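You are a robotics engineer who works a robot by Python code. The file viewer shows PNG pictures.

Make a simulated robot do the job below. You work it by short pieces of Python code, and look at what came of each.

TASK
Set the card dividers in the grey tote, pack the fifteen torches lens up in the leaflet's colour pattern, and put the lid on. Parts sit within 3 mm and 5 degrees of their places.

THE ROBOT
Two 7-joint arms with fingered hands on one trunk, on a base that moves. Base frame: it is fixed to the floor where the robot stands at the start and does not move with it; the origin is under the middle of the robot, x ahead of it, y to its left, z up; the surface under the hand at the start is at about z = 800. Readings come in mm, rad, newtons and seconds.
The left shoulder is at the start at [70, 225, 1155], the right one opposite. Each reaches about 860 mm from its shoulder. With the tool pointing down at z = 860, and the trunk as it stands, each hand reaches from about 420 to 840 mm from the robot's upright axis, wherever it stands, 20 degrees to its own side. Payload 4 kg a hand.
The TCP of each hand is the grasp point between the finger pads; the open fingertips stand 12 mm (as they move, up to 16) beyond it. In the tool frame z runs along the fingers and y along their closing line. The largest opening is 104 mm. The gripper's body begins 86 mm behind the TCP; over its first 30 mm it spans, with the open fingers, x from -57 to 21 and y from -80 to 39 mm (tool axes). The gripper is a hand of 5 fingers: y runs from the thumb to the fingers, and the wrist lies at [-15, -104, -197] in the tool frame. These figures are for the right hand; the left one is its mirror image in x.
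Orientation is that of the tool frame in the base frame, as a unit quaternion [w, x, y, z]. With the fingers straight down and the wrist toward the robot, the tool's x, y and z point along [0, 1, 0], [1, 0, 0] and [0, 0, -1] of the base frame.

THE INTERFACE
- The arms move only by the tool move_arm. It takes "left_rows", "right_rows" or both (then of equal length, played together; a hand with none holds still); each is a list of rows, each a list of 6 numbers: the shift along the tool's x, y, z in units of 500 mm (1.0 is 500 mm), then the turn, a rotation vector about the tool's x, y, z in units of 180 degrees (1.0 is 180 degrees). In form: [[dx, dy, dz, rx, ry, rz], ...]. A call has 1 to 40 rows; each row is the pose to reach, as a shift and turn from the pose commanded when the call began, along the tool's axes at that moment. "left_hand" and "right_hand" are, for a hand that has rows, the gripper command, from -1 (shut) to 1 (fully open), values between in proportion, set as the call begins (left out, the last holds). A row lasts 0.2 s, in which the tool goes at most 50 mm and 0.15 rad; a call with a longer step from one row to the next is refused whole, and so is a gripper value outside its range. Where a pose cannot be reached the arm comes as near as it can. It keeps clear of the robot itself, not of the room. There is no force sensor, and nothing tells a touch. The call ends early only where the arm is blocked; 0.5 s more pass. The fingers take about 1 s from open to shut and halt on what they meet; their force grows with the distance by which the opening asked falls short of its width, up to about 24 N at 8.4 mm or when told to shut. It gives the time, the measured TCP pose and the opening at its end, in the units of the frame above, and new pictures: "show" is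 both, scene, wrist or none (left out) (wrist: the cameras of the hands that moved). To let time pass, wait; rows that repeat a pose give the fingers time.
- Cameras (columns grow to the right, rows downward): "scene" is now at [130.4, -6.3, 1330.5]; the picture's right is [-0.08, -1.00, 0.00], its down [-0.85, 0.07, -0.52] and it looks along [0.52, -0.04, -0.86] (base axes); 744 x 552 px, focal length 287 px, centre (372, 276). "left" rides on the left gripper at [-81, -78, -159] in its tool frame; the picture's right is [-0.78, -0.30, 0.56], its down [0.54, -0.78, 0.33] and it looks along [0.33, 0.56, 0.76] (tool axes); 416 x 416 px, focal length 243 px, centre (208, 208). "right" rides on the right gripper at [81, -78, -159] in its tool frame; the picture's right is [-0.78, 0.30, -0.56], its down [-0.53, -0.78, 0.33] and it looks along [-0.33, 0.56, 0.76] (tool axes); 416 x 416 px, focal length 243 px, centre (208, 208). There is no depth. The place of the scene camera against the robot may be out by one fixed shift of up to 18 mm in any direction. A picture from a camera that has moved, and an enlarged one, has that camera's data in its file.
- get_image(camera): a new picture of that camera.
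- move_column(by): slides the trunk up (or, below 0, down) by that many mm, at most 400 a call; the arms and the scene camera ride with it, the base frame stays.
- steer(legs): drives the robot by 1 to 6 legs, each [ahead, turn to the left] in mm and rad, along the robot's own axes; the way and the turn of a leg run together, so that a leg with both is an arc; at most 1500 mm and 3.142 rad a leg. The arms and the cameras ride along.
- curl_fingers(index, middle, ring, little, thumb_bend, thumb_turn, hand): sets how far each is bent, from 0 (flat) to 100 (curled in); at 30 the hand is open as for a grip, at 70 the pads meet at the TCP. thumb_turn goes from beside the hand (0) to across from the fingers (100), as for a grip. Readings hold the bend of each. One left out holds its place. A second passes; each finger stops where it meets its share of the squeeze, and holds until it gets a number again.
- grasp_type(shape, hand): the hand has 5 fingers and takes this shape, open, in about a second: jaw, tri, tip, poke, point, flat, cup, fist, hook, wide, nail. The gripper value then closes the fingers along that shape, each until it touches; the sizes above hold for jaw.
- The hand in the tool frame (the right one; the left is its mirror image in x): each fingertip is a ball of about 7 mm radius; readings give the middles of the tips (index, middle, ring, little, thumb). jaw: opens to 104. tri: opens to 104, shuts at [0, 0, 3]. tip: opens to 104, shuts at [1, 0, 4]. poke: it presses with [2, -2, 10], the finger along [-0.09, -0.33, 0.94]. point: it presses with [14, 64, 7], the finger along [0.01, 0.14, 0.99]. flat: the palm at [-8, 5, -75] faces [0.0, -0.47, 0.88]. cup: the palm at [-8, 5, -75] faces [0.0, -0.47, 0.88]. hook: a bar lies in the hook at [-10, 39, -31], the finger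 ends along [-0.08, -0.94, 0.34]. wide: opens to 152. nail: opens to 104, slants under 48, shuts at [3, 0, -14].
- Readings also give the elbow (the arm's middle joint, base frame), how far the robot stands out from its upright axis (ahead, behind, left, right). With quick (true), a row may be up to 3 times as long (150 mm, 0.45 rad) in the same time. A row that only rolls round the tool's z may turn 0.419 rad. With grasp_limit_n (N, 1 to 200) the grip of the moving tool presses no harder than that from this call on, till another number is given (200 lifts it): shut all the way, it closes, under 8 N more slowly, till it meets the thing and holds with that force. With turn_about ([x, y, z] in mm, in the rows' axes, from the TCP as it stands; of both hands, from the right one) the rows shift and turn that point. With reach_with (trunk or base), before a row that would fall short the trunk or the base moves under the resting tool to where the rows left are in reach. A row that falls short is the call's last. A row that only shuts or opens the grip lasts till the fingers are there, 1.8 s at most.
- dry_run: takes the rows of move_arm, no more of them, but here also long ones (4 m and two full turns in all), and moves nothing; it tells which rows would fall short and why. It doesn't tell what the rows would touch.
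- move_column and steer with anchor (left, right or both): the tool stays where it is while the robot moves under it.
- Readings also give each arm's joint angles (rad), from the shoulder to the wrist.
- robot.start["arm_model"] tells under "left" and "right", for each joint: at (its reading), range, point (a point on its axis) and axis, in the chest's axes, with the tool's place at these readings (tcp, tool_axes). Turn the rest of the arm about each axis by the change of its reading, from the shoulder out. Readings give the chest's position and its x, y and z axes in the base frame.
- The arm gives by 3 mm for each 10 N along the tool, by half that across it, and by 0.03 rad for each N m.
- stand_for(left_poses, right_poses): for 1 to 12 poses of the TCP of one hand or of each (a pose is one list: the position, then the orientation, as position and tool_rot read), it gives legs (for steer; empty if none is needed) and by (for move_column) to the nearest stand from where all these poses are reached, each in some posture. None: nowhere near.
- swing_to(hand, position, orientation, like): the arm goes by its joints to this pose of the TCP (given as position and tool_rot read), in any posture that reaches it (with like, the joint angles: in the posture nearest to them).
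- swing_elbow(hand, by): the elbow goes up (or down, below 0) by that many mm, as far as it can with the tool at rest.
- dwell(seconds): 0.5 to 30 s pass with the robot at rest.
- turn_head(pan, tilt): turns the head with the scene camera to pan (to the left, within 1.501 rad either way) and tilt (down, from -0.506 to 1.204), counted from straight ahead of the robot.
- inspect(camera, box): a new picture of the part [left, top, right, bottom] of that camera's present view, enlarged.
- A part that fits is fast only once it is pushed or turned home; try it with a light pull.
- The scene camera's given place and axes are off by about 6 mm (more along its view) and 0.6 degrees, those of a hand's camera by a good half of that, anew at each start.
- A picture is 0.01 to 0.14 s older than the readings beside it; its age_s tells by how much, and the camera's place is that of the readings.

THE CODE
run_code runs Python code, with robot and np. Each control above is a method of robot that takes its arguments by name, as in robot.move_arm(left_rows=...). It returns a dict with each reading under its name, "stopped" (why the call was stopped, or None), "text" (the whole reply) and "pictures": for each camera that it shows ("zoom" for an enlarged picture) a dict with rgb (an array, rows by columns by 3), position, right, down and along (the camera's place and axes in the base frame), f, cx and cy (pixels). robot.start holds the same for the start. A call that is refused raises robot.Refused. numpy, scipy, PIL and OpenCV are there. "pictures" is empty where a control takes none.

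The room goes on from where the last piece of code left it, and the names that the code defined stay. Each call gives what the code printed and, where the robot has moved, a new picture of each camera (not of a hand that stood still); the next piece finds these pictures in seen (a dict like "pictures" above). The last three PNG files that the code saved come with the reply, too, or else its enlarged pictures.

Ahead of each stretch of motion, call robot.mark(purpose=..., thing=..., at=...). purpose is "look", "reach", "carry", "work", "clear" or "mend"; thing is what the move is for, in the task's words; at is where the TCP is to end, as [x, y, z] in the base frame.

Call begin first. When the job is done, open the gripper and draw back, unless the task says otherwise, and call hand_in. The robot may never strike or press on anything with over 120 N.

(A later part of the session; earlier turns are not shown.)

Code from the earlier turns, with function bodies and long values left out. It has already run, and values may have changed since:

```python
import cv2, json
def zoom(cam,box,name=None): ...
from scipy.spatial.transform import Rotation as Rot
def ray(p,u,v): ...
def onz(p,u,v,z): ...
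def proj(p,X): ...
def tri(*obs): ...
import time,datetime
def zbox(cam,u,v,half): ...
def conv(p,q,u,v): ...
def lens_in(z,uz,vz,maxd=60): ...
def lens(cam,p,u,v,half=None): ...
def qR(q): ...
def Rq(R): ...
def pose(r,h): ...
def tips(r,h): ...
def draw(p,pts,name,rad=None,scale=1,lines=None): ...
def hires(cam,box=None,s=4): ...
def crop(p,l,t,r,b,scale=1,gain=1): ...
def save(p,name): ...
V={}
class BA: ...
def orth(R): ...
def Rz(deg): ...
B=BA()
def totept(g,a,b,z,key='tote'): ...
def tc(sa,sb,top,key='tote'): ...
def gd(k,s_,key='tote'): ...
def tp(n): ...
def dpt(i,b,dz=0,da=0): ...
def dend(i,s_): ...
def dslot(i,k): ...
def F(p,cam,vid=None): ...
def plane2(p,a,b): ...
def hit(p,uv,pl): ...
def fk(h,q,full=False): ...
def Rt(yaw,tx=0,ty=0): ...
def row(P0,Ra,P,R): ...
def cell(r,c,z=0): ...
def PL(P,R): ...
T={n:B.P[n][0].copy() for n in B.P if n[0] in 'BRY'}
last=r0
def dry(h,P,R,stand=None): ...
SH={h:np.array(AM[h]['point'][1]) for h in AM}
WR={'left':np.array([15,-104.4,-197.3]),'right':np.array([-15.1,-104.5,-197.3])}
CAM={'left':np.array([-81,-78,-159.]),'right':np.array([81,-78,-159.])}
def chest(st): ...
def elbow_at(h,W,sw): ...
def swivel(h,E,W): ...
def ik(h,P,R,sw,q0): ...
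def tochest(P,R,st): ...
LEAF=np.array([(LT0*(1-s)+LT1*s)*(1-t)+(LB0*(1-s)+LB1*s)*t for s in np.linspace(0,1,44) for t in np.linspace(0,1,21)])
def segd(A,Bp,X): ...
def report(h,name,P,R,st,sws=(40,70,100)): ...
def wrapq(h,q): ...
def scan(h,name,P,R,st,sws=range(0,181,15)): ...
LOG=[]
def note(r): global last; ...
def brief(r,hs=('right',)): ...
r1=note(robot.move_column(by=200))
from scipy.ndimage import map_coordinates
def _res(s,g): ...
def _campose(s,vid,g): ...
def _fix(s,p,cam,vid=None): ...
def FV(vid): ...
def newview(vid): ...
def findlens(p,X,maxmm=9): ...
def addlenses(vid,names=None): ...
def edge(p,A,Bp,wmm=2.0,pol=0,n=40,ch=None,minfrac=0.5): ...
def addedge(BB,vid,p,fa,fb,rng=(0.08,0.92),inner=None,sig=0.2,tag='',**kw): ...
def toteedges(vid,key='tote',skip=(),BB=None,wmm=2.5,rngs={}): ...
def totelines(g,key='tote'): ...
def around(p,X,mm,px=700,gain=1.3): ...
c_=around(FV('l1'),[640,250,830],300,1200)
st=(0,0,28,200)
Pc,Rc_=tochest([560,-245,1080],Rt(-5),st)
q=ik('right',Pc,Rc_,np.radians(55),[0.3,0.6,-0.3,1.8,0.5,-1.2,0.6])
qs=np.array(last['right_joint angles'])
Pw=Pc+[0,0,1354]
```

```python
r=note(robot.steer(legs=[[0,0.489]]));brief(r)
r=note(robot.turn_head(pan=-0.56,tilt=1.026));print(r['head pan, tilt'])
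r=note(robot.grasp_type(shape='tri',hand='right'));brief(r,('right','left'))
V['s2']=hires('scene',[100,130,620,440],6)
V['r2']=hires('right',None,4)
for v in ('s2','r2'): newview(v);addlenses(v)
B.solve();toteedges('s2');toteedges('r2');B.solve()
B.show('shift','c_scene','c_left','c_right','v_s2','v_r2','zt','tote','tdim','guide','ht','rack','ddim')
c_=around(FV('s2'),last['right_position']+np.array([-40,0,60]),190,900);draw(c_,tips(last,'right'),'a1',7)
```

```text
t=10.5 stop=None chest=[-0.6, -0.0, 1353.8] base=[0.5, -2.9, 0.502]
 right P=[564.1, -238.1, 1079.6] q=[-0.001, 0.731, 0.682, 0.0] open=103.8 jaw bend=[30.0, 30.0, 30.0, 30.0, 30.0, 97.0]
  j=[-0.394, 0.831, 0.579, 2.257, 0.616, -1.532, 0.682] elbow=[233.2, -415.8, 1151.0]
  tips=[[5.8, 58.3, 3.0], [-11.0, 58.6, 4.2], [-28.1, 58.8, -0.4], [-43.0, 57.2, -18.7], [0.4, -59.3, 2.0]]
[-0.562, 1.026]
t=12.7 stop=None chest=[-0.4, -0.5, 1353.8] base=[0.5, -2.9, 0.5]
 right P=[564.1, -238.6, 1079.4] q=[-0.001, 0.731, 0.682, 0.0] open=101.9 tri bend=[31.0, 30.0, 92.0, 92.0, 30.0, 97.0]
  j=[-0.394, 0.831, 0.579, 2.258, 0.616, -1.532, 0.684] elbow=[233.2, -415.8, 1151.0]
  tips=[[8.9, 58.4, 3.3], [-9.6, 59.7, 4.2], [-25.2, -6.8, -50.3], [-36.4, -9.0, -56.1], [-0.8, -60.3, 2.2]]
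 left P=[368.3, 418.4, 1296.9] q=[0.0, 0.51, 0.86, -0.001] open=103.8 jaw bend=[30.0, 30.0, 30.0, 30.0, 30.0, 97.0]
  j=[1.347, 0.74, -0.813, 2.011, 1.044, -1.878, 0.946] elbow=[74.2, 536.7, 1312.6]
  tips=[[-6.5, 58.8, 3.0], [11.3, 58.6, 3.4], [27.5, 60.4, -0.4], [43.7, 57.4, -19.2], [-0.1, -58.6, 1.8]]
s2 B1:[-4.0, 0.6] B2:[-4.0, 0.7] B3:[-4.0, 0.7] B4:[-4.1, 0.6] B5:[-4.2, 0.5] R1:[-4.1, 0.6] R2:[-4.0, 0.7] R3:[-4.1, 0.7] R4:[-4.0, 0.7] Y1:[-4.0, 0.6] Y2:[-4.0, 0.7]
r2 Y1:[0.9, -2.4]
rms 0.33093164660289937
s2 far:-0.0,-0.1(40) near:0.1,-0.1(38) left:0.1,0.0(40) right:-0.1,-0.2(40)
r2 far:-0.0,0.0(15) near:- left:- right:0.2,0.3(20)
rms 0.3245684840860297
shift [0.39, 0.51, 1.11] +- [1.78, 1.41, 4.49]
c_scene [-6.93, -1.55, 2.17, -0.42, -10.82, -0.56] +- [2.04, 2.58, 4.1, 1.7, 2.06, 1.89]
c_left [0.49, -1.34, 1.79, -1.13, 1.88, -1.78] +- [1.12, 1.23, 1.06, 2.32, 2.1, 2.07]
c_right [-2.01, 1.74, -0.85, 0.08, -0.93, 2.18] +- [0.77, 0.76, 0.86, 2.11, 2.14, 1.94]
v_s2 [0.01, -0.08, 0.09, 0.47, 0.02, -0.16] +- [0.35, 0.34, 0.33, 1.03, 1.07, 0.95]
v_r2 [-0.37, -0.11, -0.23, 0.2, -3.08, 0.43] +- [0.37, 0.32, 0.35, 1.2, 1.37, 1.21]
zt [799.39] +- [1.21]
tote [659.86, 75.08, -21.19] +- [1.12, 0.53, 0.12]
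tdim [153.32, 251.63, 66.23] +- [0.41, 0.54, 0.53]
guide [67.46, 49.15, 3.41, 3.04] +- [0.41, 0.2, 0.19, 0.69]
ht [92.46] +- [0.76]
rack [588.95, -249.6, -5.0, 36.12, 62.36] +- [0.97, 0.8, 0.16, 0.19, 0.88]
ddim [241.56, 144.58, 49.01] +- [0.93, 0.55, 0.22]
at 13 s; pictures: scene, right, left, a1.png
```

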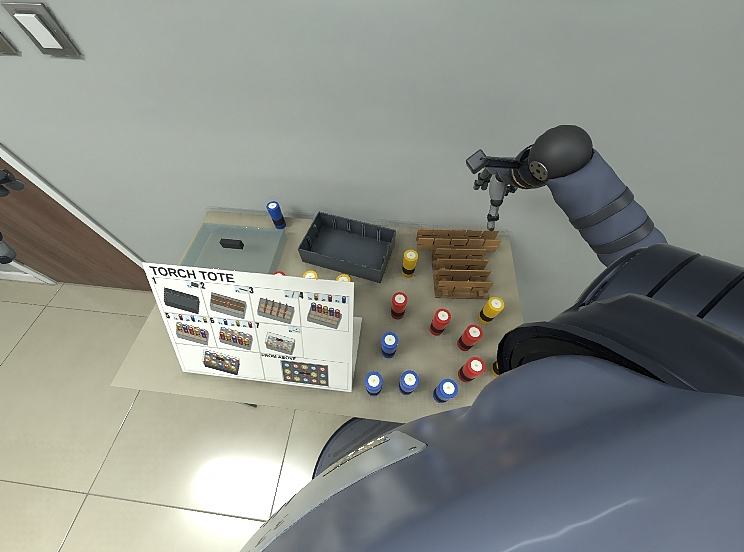

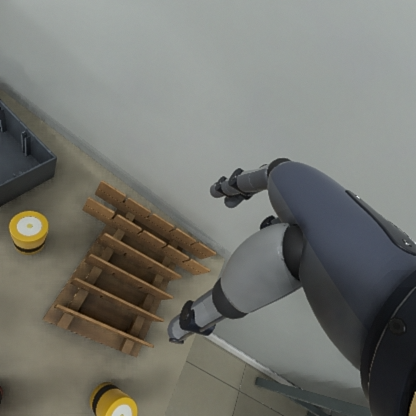

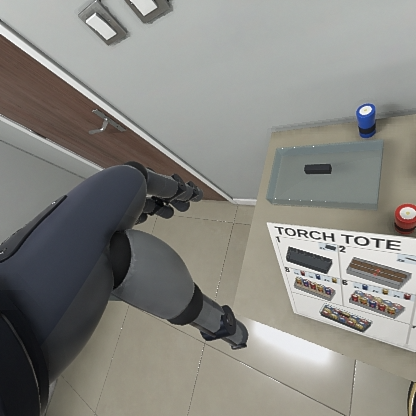

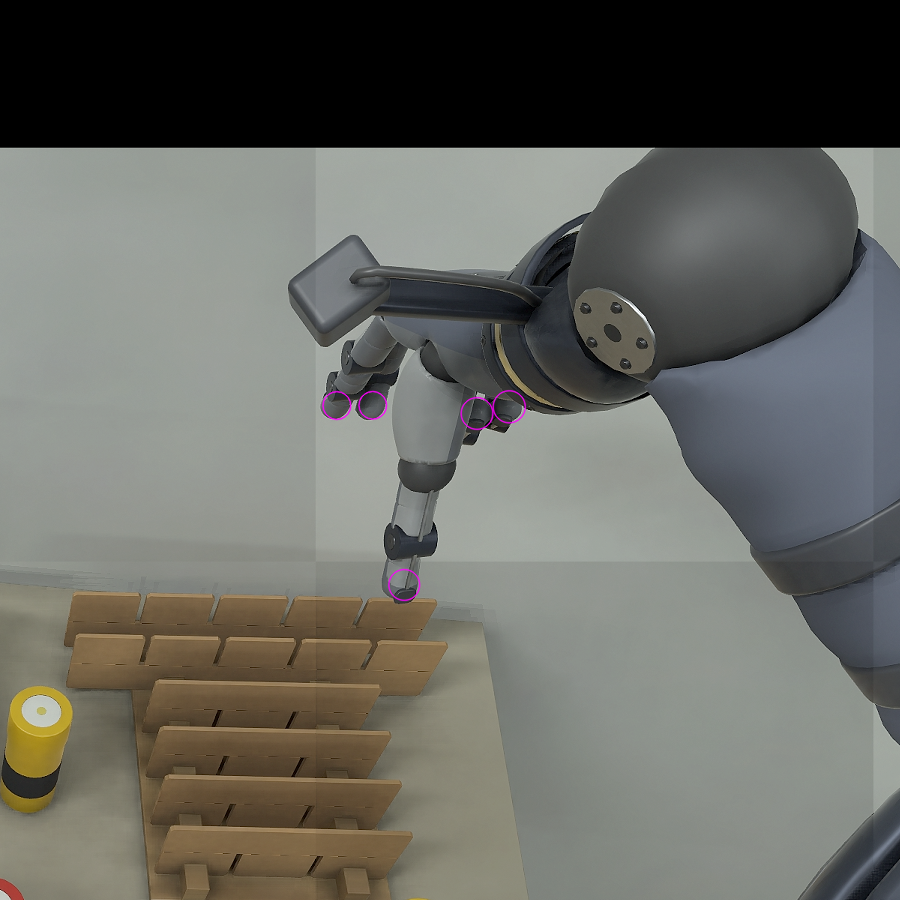

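```python
def slerp(Ra,Rb,t): return Ra@Rot.from_rotvec(Rot.from_matrix(Ra.T@Rb).as_rotvec()*t).as_matrix()
def mix(a,b,t): return (a[0]+(b[0]-a[0])*t,slerp(a[1],b[1],t))
def ang(Ra,Rb): return np.linalg.norm(Rot.from_matrix(Ra.T@Rb).as_rotvec())
def mlen(a,b): return max(np.linalg.norm(a[0]-b[0]),ang(a[1],b[1])*330)
def plan(start,wps,vmax=46,acc=16,vend=4,v0=10):
    """wps: (P,R[,blend radius[,speed limit on the way to it]])"""
    W=[start]+[(np.array(w[0],float),w[1]) for w in wps];rad=[0]+[w[2] if len(w)>2 else 0 for w in wps];vl=[vmax]+[w[3] if len(w)>3 else vmax for w in wps]
    pts=[W[0]];lim=[vl[1]];cur=W[0]
    for i in range(1,len(W)):
        if i<len(W)-1 and rad[i]>0:
            la,lb=mlen(W[i-1],W[i]),mlen(W[i],W[i+1])
            a=mix(W[i],W[i-1],min(rad[i]/max(la,1e-6),mlen(cur,W[i])/max(la,1e-6)));b=mix(W[i],W[i+1],min(rad[i]/max(lb,1e-6),0.5 if i<len(W)-2 and rad[i+1]>0 else 1))
        else: a=b=W[i]
        n=int(mlen(cur,a)/1.0)+1
        for t in np.linspace(0,1,n+1)[1:]: pts.append(mix(cur,a,t));lim.append(vl[i])
        if a is not b:
            n=int((mlen(a,W[i])+mlen(W[i],b))/1.0)+1
            for t in np.linspace(0,1,n+1)[1:]: pts.append(mix(mix(a,W[i],t),mix(W[i],b,t),t));lim.append(max(vl[i],vl[i+1]) if min(vl[i],vl[i+1])<20 else min(vl[i],vl[i+1],36))
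        cur=b
    ds=np.array([max(mlen(pts[i],pts[i+1]),1e-6) for i in range(len(pts)-1)]);v=np.array(lim,float);v[0]=min(v[0],v0);v[-1]=min(v[-1],vend)
    for i in range(len(ds)): v[i+1]=min(v[i+1],np.sqrt(v[i]**2+2*acc*ds[i]))
    for i in range(len(ds)-1,-1,-1): v[i]=min(v[i],np.sqrt(v[i+1]**2+2*acc*ds[i]))
    tt=np.r_[0,np.cumsum(2*ds/(v[1:]+v[:-1]))];N=max(1,int(np.ceil(tt[-1]-0.02)));out=[]
    for t in np.linspace(0,tt[-1],N+1)[1:]:
        i=min(np.searchsorted(tt,t,side='right')-1,len(ds)-1);out.append(mix(pts[i],pts[i+1],(t-tt[i])/(tt[i+1]-tt[i])))
    return out
CMD={h:pose(last,h) for h in ('left','right')}
def rowsof(h,ps): return [row(*CMD[h],*p) for p in ps]
def check(h,wps,**kw):
    ps=plan(CMD[h],wps,**kw);r=robot.dry_run(**{h+'_rows':rowsof(h,ps[:40])});return len(ps),r['text'].split('\n')[0]
def clear(r,h):
    P,R=pose(r,h);W=P+R@WR[h];E=np.array(r[h+'_elbow']);c=np.array(r['chest position']);Rc=np.array(r['chest axes']).T
    return f"sw={np.degrees(swivel(h,Rc.T@(E-c),Rc.T@(W-c))):.0f} fore={segd(E,W,LEAF):.0f} cam={np.linalg.norm(LEAF-P-R@CAM[h],axis=1).min():.0f}"
def play(h,ps,grip=None,alpha=0.35,quiet=False,**kw):
    a={h+'_rows':rowsof(h,ps)}
    if grip is not None: a[h+'_hand']=float(grip)
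    r=note(robot.move_arm(**a,**kw));m=pose(r,h);tg=ps[-1]
    e=m[0]-tg[0];er=np.degrees(Rot.from_matrix(m[1]@tg[1].T).as_rotvec())
    CMD[h]=m if (r['stopped'] or np.linalg.norm(e)>6) else mix(tg,m,alpha)
    if not quiet or r['stopped']: print(f"t={r['t']} n={len(ps)} stop={r['stopped']} P={m[0]} err={e} rot={er} open={r[h+'_opening']} j={np.round(r[h+'_joint angles'],1)} cz={r['chest position'][2]:.0f} {clear(r,h)}")
    return r
def go(h,wps,grip=None,alpha=0.35,pad=0,vmax=46,acc=16,vend=4,v0=10,dry_=True,**kw):
    ps=plan(CMD[h],wps,vmax=vmax,acc=acc,vend=vend,v0=v0);ps+=[ps[-1]]*pad
    assert len(ps)<=40,len(ps)
    if dry_:
        d=robot.dry_run(**{h+'_rows':rowsof(h,ps)})['text'].split('\n')[0]
        assert 'every row' in d,d
    return play(h,ps,grip,alpha,**kw)
def gv(mm): return mm/52.-1
def UP(z): return np.array([0,0,z],float)
g=B.g();D0=dpt(0,lambda g:0)(g);ryaw=g['rack'][2];print(D0)
robot.mark(purpose='reach',thing='long card divider',at=[float(x) for x in D0-UP(6)])
r=go('right',[(D0+UP(90),Rt(ryaw),60),(D0+UP(32),Rt(ryaw))],grip=gv(14));brief(r)
V['r3']=hires('right',None,4);V['s3']=hires('scene',[372,184,620,368],6)
c_=around(FV('s3'),D0+UP(30),130,900);draw(c_,tips(last,'right'),'a1',7)
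c_=around(FV('r3'),D0+UP(10),130,1100);draw(c_,tips(last,'right'),'a2',7,lines=[(dend(i,1)(g)+UP(1),dend(i,-1)(g)+UP(1)) for i in range(4)])
```

```text
[ 678.84 -257.46  861.76]
t=14.8 n=8 stop=None P=[ 679.  -255.5  893.9] err=[0.16 1.96 0.14] rot=[-0.07  0.25  0.22] open=12.8 j=[-0.1  0.7  0.1  1.5  0.4 -1.   0.5] cz=1354 sw=53 fore=352 cam=304
t=14.8 stop=None chest=[-0.4, -0.4, 1353.9] base=[0.5, -2.9, 0.5]
 right P=[679.0, -255.5, 893.9] q=[-0.001, 0.736, 0.677, -0.002] open=12.8 tri bend=[65.0, 65.0, 95.0, 96.0, 65.0, 100.0]
  j=[-0.07, 0.733, 0.141, 1.513, 0.422, -0.981, 0.539] elbow=[280.0, -358.1, 1112.0]
  tips=[[9.3, 14.1, 3.8], [-8.0, 14.4, 3.0], [-25.4, -7.4, -56.1], [-36.0, -7.5, -61.8], [-0.1, -15.4, 3.1]]
at 15 s; pictures: scene, right, a1.png, a2.png
```

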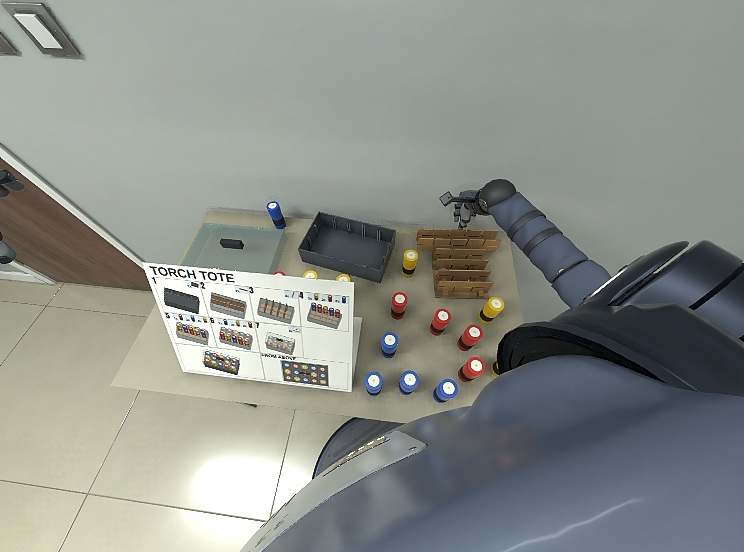

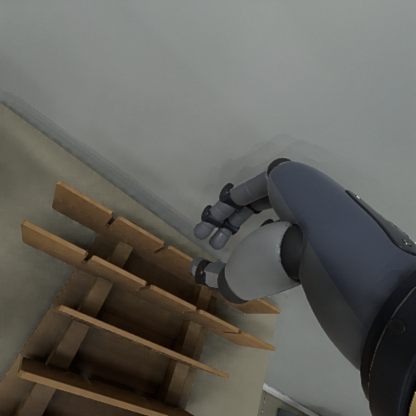

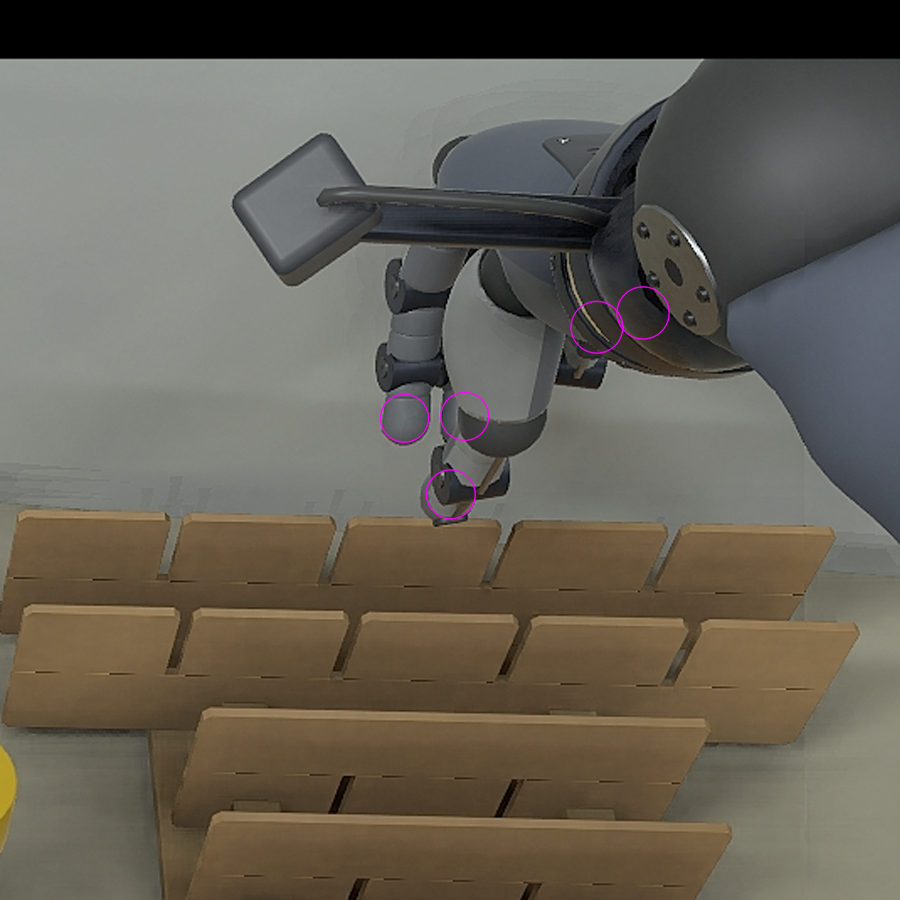

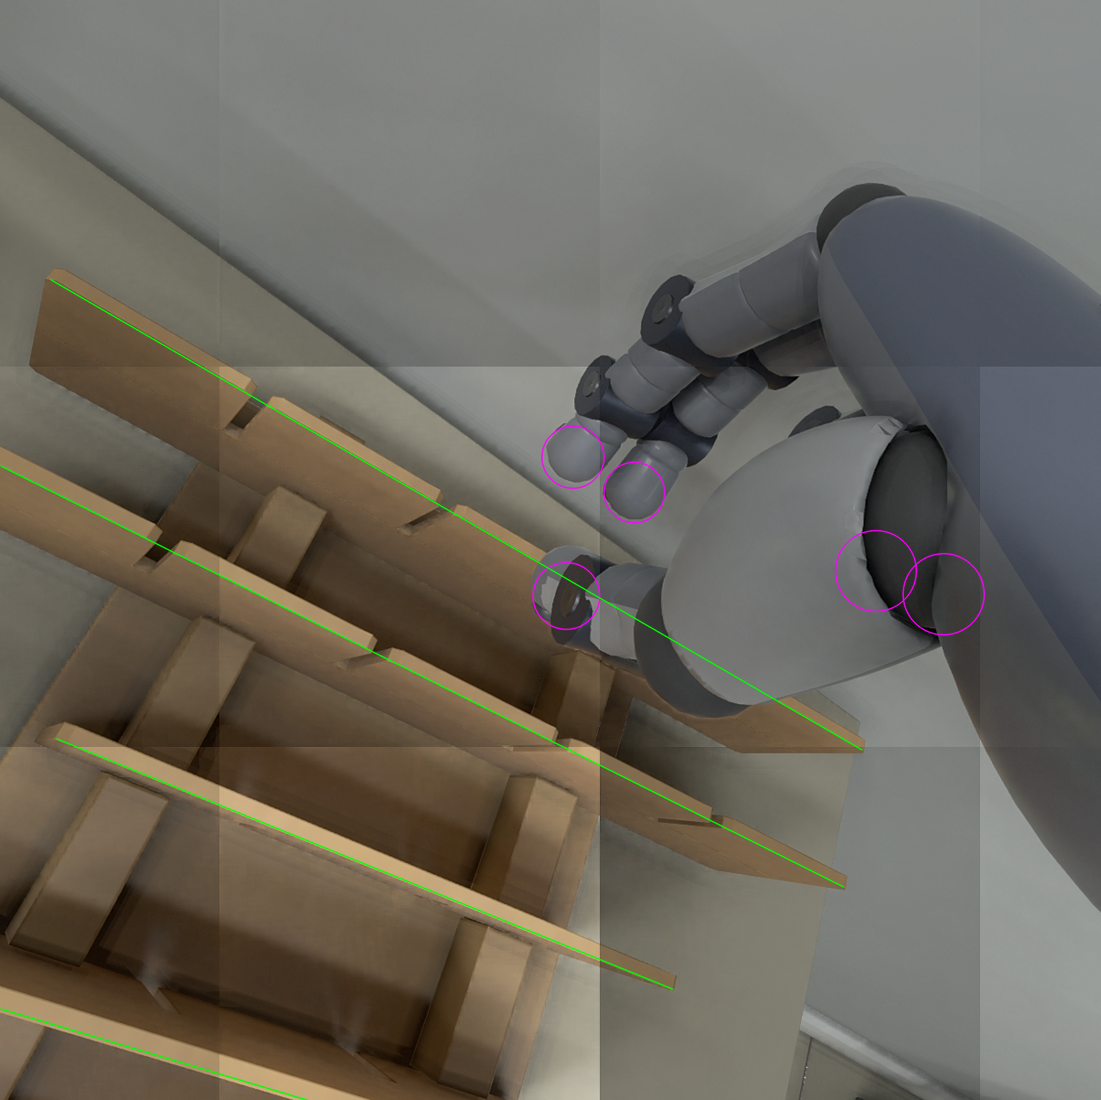

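```python
cS=around(FV('s3'),D0+UP(30),130,900);cR=around(FV('r3'),D0+UP(10),130,1100)
P,R=pose(last,'right')
for nm,a,b in [('thumb IP cap',(441,484),(568,597)),('index DIP cap',(381,367),(590,387)),('index PIP cap',(394,288),(662,308)),('thumb MCP',(503,418),(712,640))]:
    X,e=tri((cS,*a),(cR,*b));print(nm,(X-P)@R,e)
c1=around(FV('r3'),dpt(0,lambda g:85,-10)(g),55,1100,1.4);save(c1,'a1')
c2=around(FV('r3'),dpt(1,lambda g:-75,-10)(g),75,1100,1.4);save(c2,'a2')
```

```text
thumb IP cap [  5.01 -19.48  -6.39] [0.65 0.65]
index DIP cap [16.34 25.67 -5.66] [0.69 0.69]
index PIP cap [ 15.31  39.64 -24.26] [1.14 1.14]
thumb MCP [ -0.36 -30.69 -46.82] [1.29 1.29]
at 15 s; pictures: a1.png, a2.png
```

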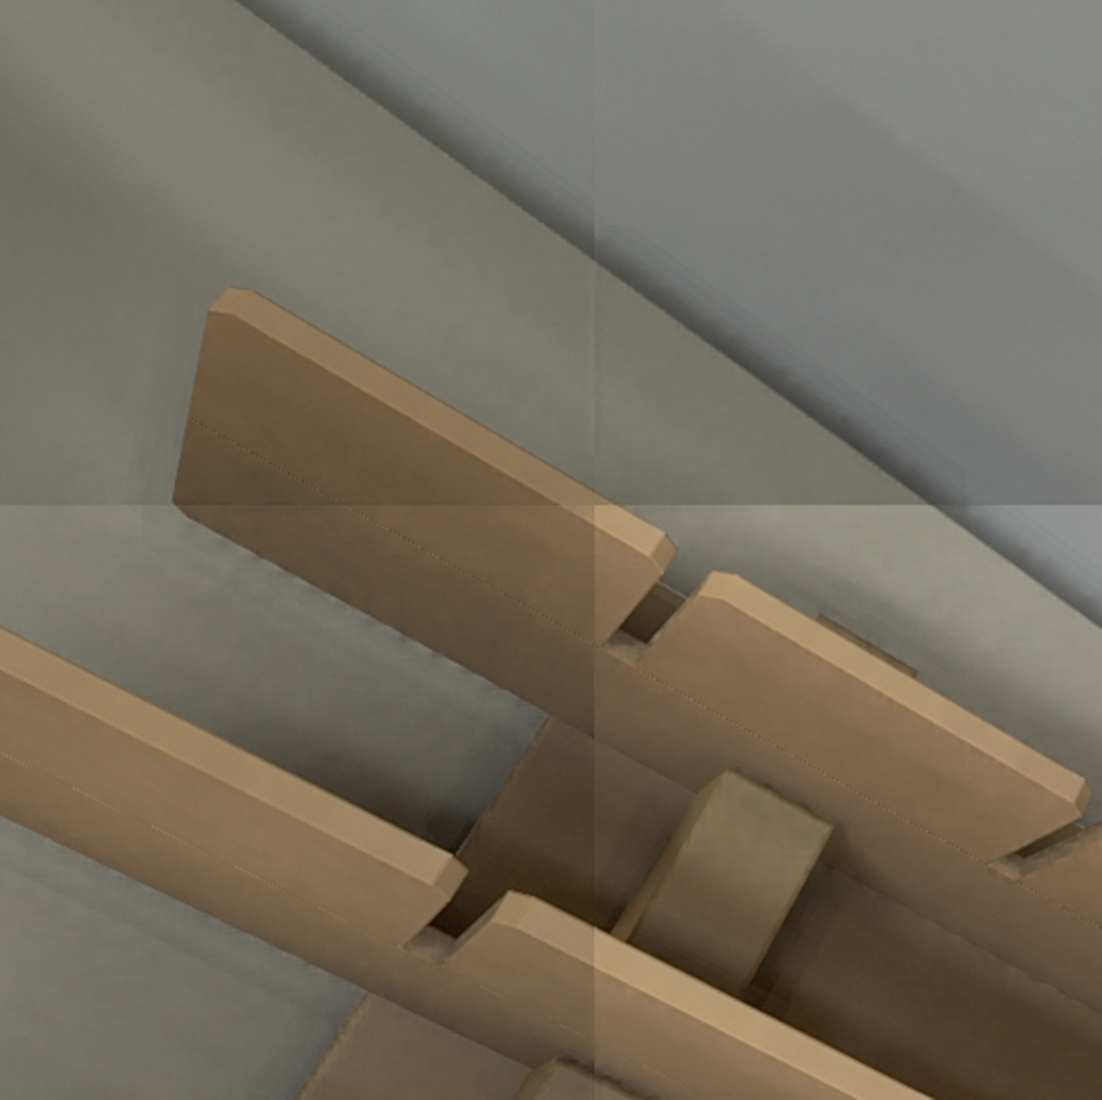

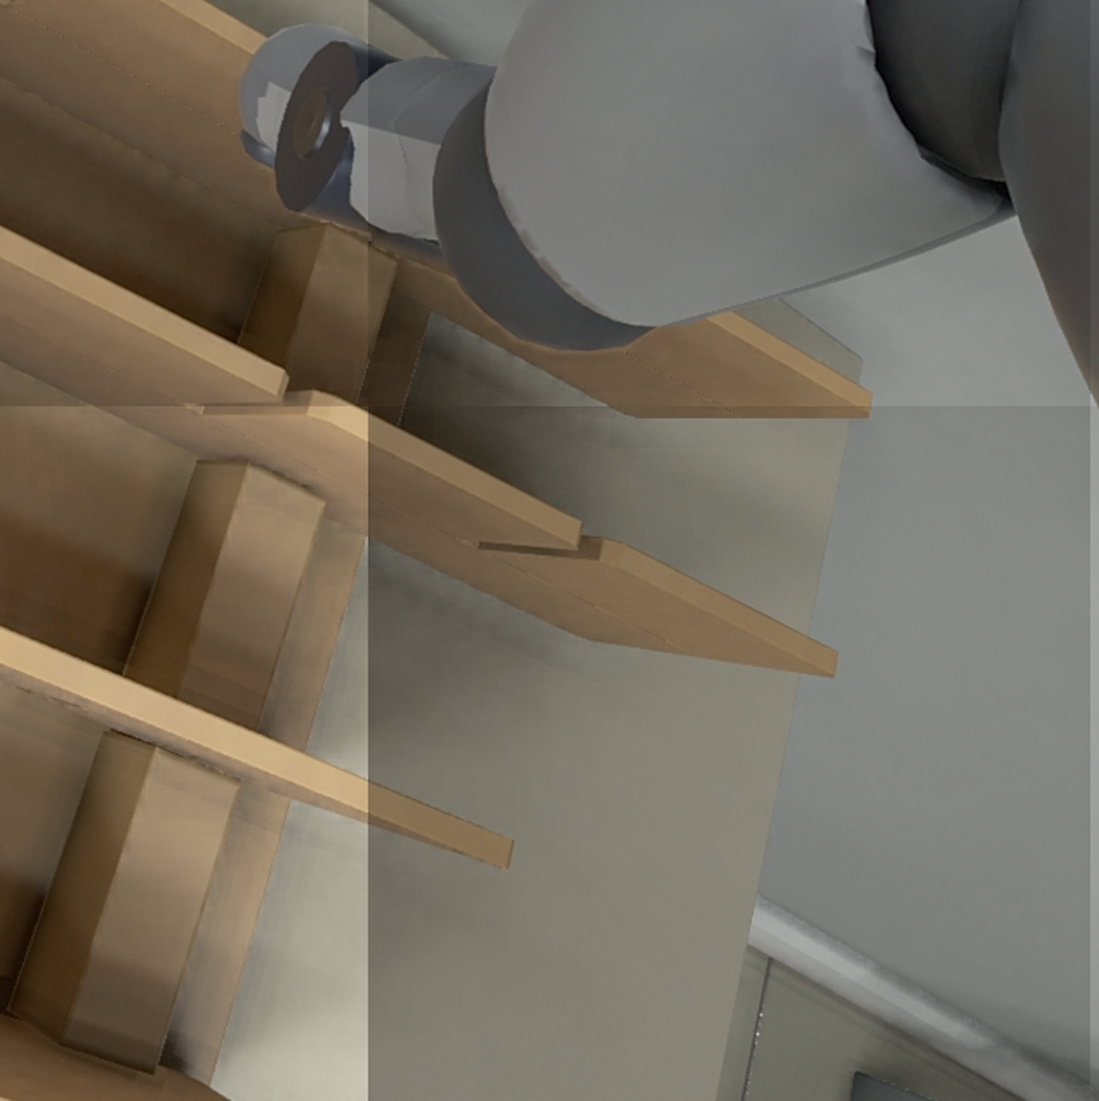

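```python
newview('r3');newview('s3')
B.add('dd',[3.5,56,2,4.5]) # thickness, height, chamfer, slot width
def dq(i,bf,zf,side):
    def fn(g):
        r=g['rack'];th,H,ch,sw=g['dd'];L=g['ddim'][0 if i<2 else 1]/2;p=g['ddim'][2]
        return np.array([r[0],r[1],g['zt'][0]+r[4]+zf(H,ch)])+Rz(r[2])@np.array([(2.5-i)*r[3]+g[f'd{i}'][0]+side*th/2,bf(L,p,sw,ch)+g[f'd{i}'][1],0])
    return fn
top=lambda H,ch:0;low=lambda H,ch:-ch;mid=lambda H,ch:-H/2
def sl(k,s_,c=1): return lambda L,p,sw,ch:(1.5-k)*p+s_*(sw/2+c*ch)
def en(s_,c=1): return lambda L,p,sw,ch:s_*(L-c*ch)
for uv,a in [((209,311),(0,en(1,0),low,-1)),((233,314),(0,en(1),top,-1)),((228,288),(0,en(1,0),low,1)),((251,289),(0,en(1),top,1)),((173,498),(0,en(1,0),lambda H,ch:ch-H,-1)),((188,517),(0,en(1),lambda H,ch:-H,-1)),((192,420),(0,en(1,0),mid,-1)),
 ((648,559),(0,sl(0,1),top,-1)),((666,532),(0,sl(0,1),top,1)),((661,576),(0,sl(0,1,0),low,-1)),((719,601),(0,sl(0,-1),top,-1)),((737,574),(0,sl(0,-1),top,1)),((698,595),(0,sl(0,-1,0),low,-1)),((603,646),(0,sl(0,1,0),mid,-1)),((634,663),(0,sl(0,-1,0),mid,-1)),
 ((1065,801),(0,sl(1,1),top,-1)),((1083,777),(0,sl(1,1),top,1)),((989,866),(0,sl(1,1,0),mid,-1)),((1016,881),(0,sl(1,-1,0),mid,-1)),
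 ((433,885),(1,sl(0,1),top,-1)),((455,855),(1,sl(0,1),top,1)),((512,925),(1,sl(0,-1),top,-1)),((534,895),(1,sl(0,-1),top,1)),((404,946),(1,sl(0,1,0),mid,-1)),((438,964),(1,sl(0,-1,0),mid,-1))]:
    B.ob('r3',c1,uv,dq(*a),0.35,f'c1{uv}')
for uv,a in [((870,395),(0,en(-1),top,1)),((869,416),(0,en(-1),top,-1)),((837,651),(1,en(-1),top,1)),((835,676),(1,en(-1),top,-1)),((513,841),(2,en(-1),top,1)),((508,868),(2,en(-1),top,-1)),
 ((581,521),(1,sl(3,1),top,1)),((578,546),(1,sl(3,1),top,-1)),((604,539),(1,sl(3,-1),top,1)),((601,563),(1,sl(3,-1),top,-1)),((287,373),(1,sl(2,1),top,1)),((279,399),(1,sl(2,1),top,-1)),((316,391),(1,sl(2,-1),top,1)),((308,417),(1,sl(2,-1),top,-1))]:
    B.ob('r3',c2,uv,dq(*a),0.35,f'c2{uv}')
addlenses('s3')
tr=tips(last,'right')
for i,uv in [(0,(575,456)),(1,(635,490))]: B.ob('r3',cR,uv,(lambda X:lambda g:X)(tr[i]),1.0,f'tip{i}')
B.ob('s3',cS,(405,419),(lambda X:lambda g:X)(tr[0]),0.5,'tip0')
t0=time.time();B.solve();print(time.time()-t0)
B.show('c_right','v_r3','zt','tote','tdim','guide','ht','rack','ddim','dd',*[f'd{i}' for i in range(6)])
g=B.g();print(dpt(0,lambda g:0)(g))
```

```text
s3 B4:[-0.5, 0.1] R1:[-0.5, 0.1] R2:[-0.5, 0.1] R3:[-0.5, 0.1] Y1:[-0.5, 0.0] Y2:[-0.5, 0.0]
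rms 0.6573948169159916
  out r3 c1(1065, 801) [2.76 1.67]
  out r3 c2(604, 539) [5.31 0.58]
  out r3 c2(601, 563) [4.43 0.9 ]
  out r3 c2(316, 391) [4.69 0.7 ]
  out r3 c2(308, 417) [4.71 0.48]
10.5789315700531
c_right [-2.04, 2.6, -0.75, 2.55, -1.19, 2.77] +- [0.52, 0.58, 0.76, 1.76, 1.53, 1.82]
v_r3 [-0.1, 0.25, -0.04, 0.15, -1.81, -0.33] +- [0.32, 0.32, 0.33, 1.3, 1.32, 1.22]
zt [799.24] +- [1.06]
tote [660.5, 75.21, -21.16] +- [0.96, 0.43, 0.11]
tdim [153.44, 251.76, 66.18] +- [0.38, 0.47, 0.53]
guide [67.46, 49.16, 3.42, 3.18] +- [0.4, 0.2, 0.19, 0.68]
ht [92.45] +- [0.73]
rack [589.75, -249.72, -5.07, 36.18, 62.18] +- [0.63, 0.64, 0.13, 0.17, 0.84]
ddim [241.82, 144.66, 49.02] +- [0.7, 0.44, 0.15]
dd [3.09, 54.86, 1.67, 3.7] +- [0.11, 0.7, 0.11, 0.19]
d0 [-0.07, 0.1] +- [0.45, 0.45]
d1 [-0.0, 0.13] +- [0.34, 0.44]
d2 [0.1, -0.07] +- [0.31, 0.48]
d3 [0.07, -0.14] +- [0.39, 0.52]
d4 [-0.09, 0.01] +- [0.41, 0.51]
d5 [-0.01, -0.03] +- [0.48, 0.52]
[ 679.79 -257.61  861.41]
at 15 s; pictures: none, as the robot has not moved
```

```python
B.obs=[o for o in B.obs if o[4] not in ('c2(604, 539)','c2(601, 563)','c2(316, 391)','c2(308, 417)')]
B.solve();g=B.g();B.show('dd','ddim','rack');D0=dpt(0,lambda g:0)(g);ryaw=g['rack'][2]
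GD=9.0
r=go('right',[(D0-UP(GD)+Rz(ryaw)@[0,-0.5,0],Rt(ryaw))],vmax=22,acc=10,vend=3)
r=play('right',[CMD['right']],grip=-1,grasp_limit_n=15);brief(r)
V['r4']=hires('right',[0,104,312,416],4)
c_=around(FV('r4'),D0-UP(10),130,1000);draw(c_,tips(last,'right')[[0,1,4]],'a1',7,lines=[(dq(i,en(1),top,-1)(g),dq(i,en(-1),top,-1)(g)) for i in range(3)])
```

```text
rms 0.4051101822849443
  out r3 c1(1065, 801) [2.78 1.43]
dd [3.07, 54.94, 1.92, 3.75] +- [0.11, 0.68, 0.11, 0.18]
ddim [241.74, 144.45, 49.17] +- [0.7, 0.44, 0.15]
rack [589.57, -249.71, -5.05, 36.14, 62.4] +- [0.63, 0.64, 0.13, 0.17, 0.84]
t=15.9 n=3 stop=None P=[ 678.5 -257.4  852.1] err=[-0.93  0.71 -0.95] rot=[ 0.   -0.   -0.14] open=12.8 j=[-0.   0.7  0.1  1.4  0.4 -0.9  0.5] cz=1354 sw=52 fore=348 cam=309
t=17.2 n=1 stop=None P=[ 678.7 -257.4  851.8] err=[-0.4   0.46 -0.91] rot=[ 0.   -0.   -0.17] open=0.0 j=[-0.   0.7  0.1  1.4  0.4 -0.9  0.5] cz=1354 sw=51 fore=347 cam=309
t=17.2 stop=None chest=[-0.4, -0.5, 1353.8] base=[0.5, -2.9, 0.5]
 right P=[678.7, -257.4, 851.8] q=[0.0, 0.739, 0.674, 0.0] open=0.0 tri bend=[70.0, 70.0, 98.0, 99.0, 70.0, 100.0]
  j=[-0.045, 0.681, 0.108, 1.398, 0.375, -0.876, 0.529] elbow=[279.4, -341.7, 1099.3]
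  tips=[[8.7, 6.7, 3.5], [-8.3, 6.2, 3.6], [-25.3, -7.7, -59.4], [-35.6, -7.4, -66.0], [-0.7, -6.8, 3.1]]
at 17 s; pictures: scene, right, a1.png
```

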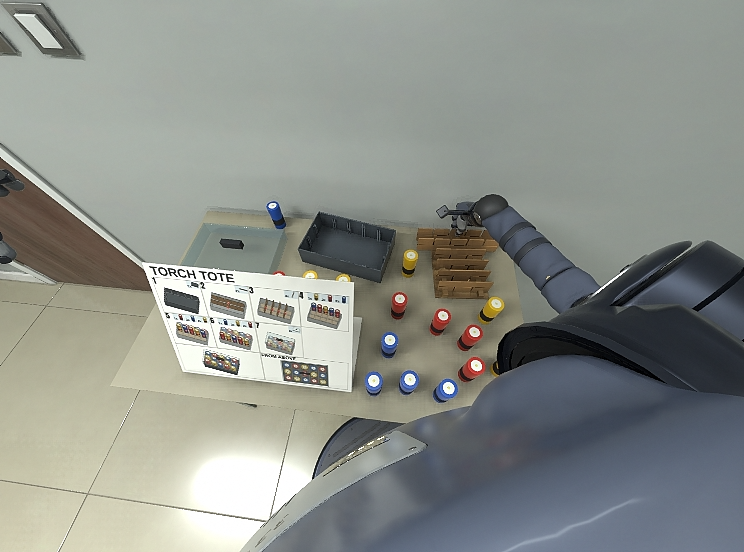

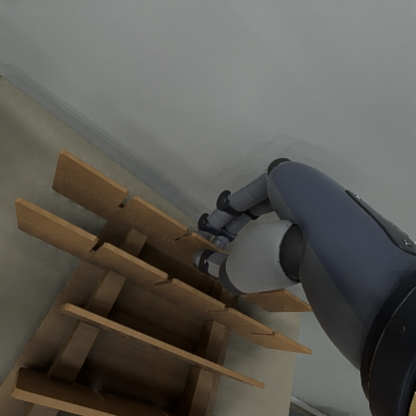

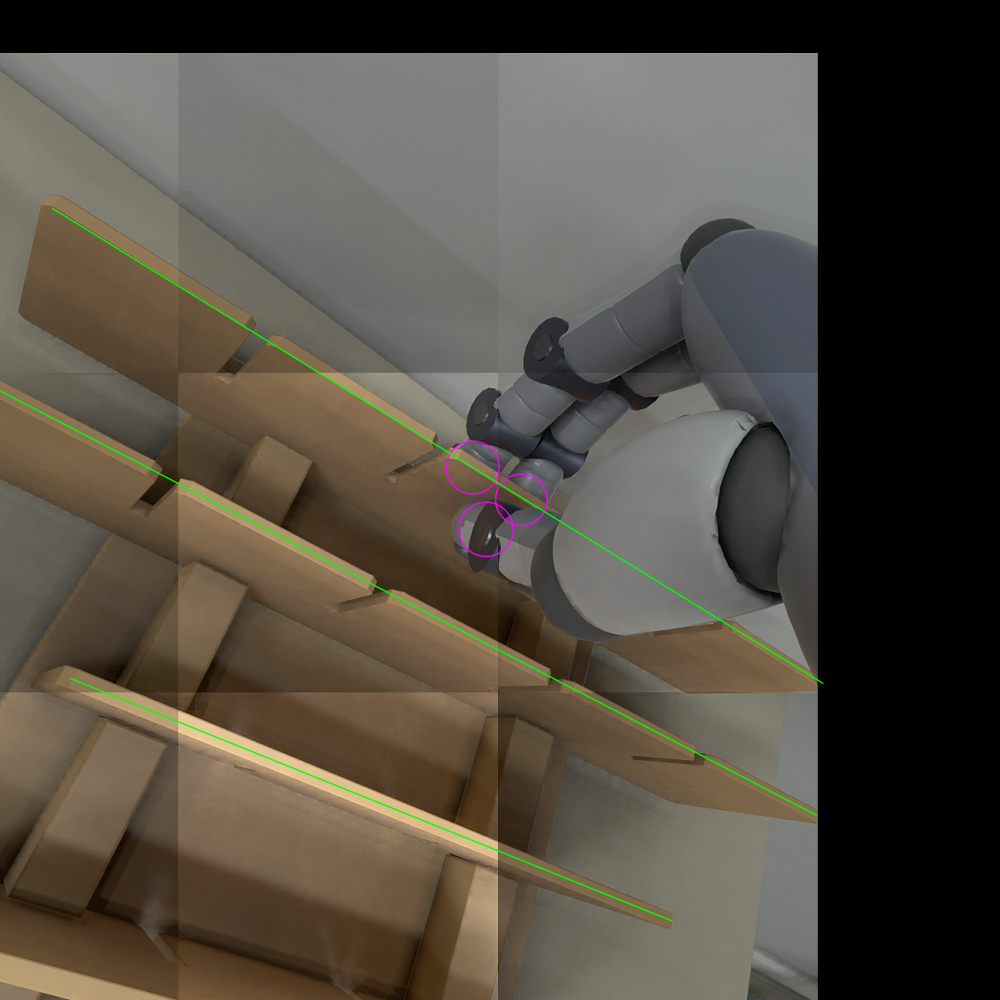

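```python
PITCH=49.17
tyaw=g['tote'][2];Pt=totept(g,PITCH/2,0,0)
robot.mark(purpose='carry',thing='long card divider',at=[float(Pt[0]),float(Pt[1]),848.5])
P0=CMD['right'][0]
r=go('right',[(P0+UP(30),Rt(ryaw),0,18),(P0+UP(105),Rt(ryaw),50),(Pt+UP(150),Rt(tyaw),40),(Pt+UP(122),Rt(tyaw))],v0=5,acc=13);brief(r)
V['r5']=hires('right',None,4);V['s5']=hires('scene',[280,150,528,334],6)
c_=around(FV('s5'),Pt+UP(80),170,1100);draw(c_,tips(last,'right')[[0,1,4]],'a1',7,lines=totelines(g))
c_=crop(FV('r5'),0,400,1500,1664,0.8,1.4);draw(c_,tips(last,'right')[[0,1,4]],'a2',7,lines=totelines(g))
```

```text
t=20.6 n=14 stop=None P=[681.9  65.6 922.8] err=[-1.37 -0.39  1.15] rot=[ 0.06 -0.09 -0.02] open=0.0 j=[ 0.5  0.2 -0.4  1.3 -0.2 -1.5  1.2] cz=1354 sw=23 fore=106 cam=218
t=20.6 stop=None chest=[-0.5, -0.2, 1353.9] base=[0.5, -2.9, 0.5]
 right P=[681.9, 65.6, 922.8] q=[0.0, 0.825, 0.565, 0.001] open=0.0 tri bend=[70.0, 70.0, 100.0, 100.0, 70.0, 100.0]
  j=[0.543, 0.208, -0.382, 1.292, -0.222, -1.471, 1.154] elbow=[356.9, -129.8, 1086.9]
  tips=[[8.6, 6.2, 2.9], [-8.3, 6.2, 3.6], [-24.9, -5.1, -65.3], [-37.1, -4.9, -70.2], [0.8, -7.2, 2.9]]
at 21 s; pictures: scene, right, a1.png, a2.png
```

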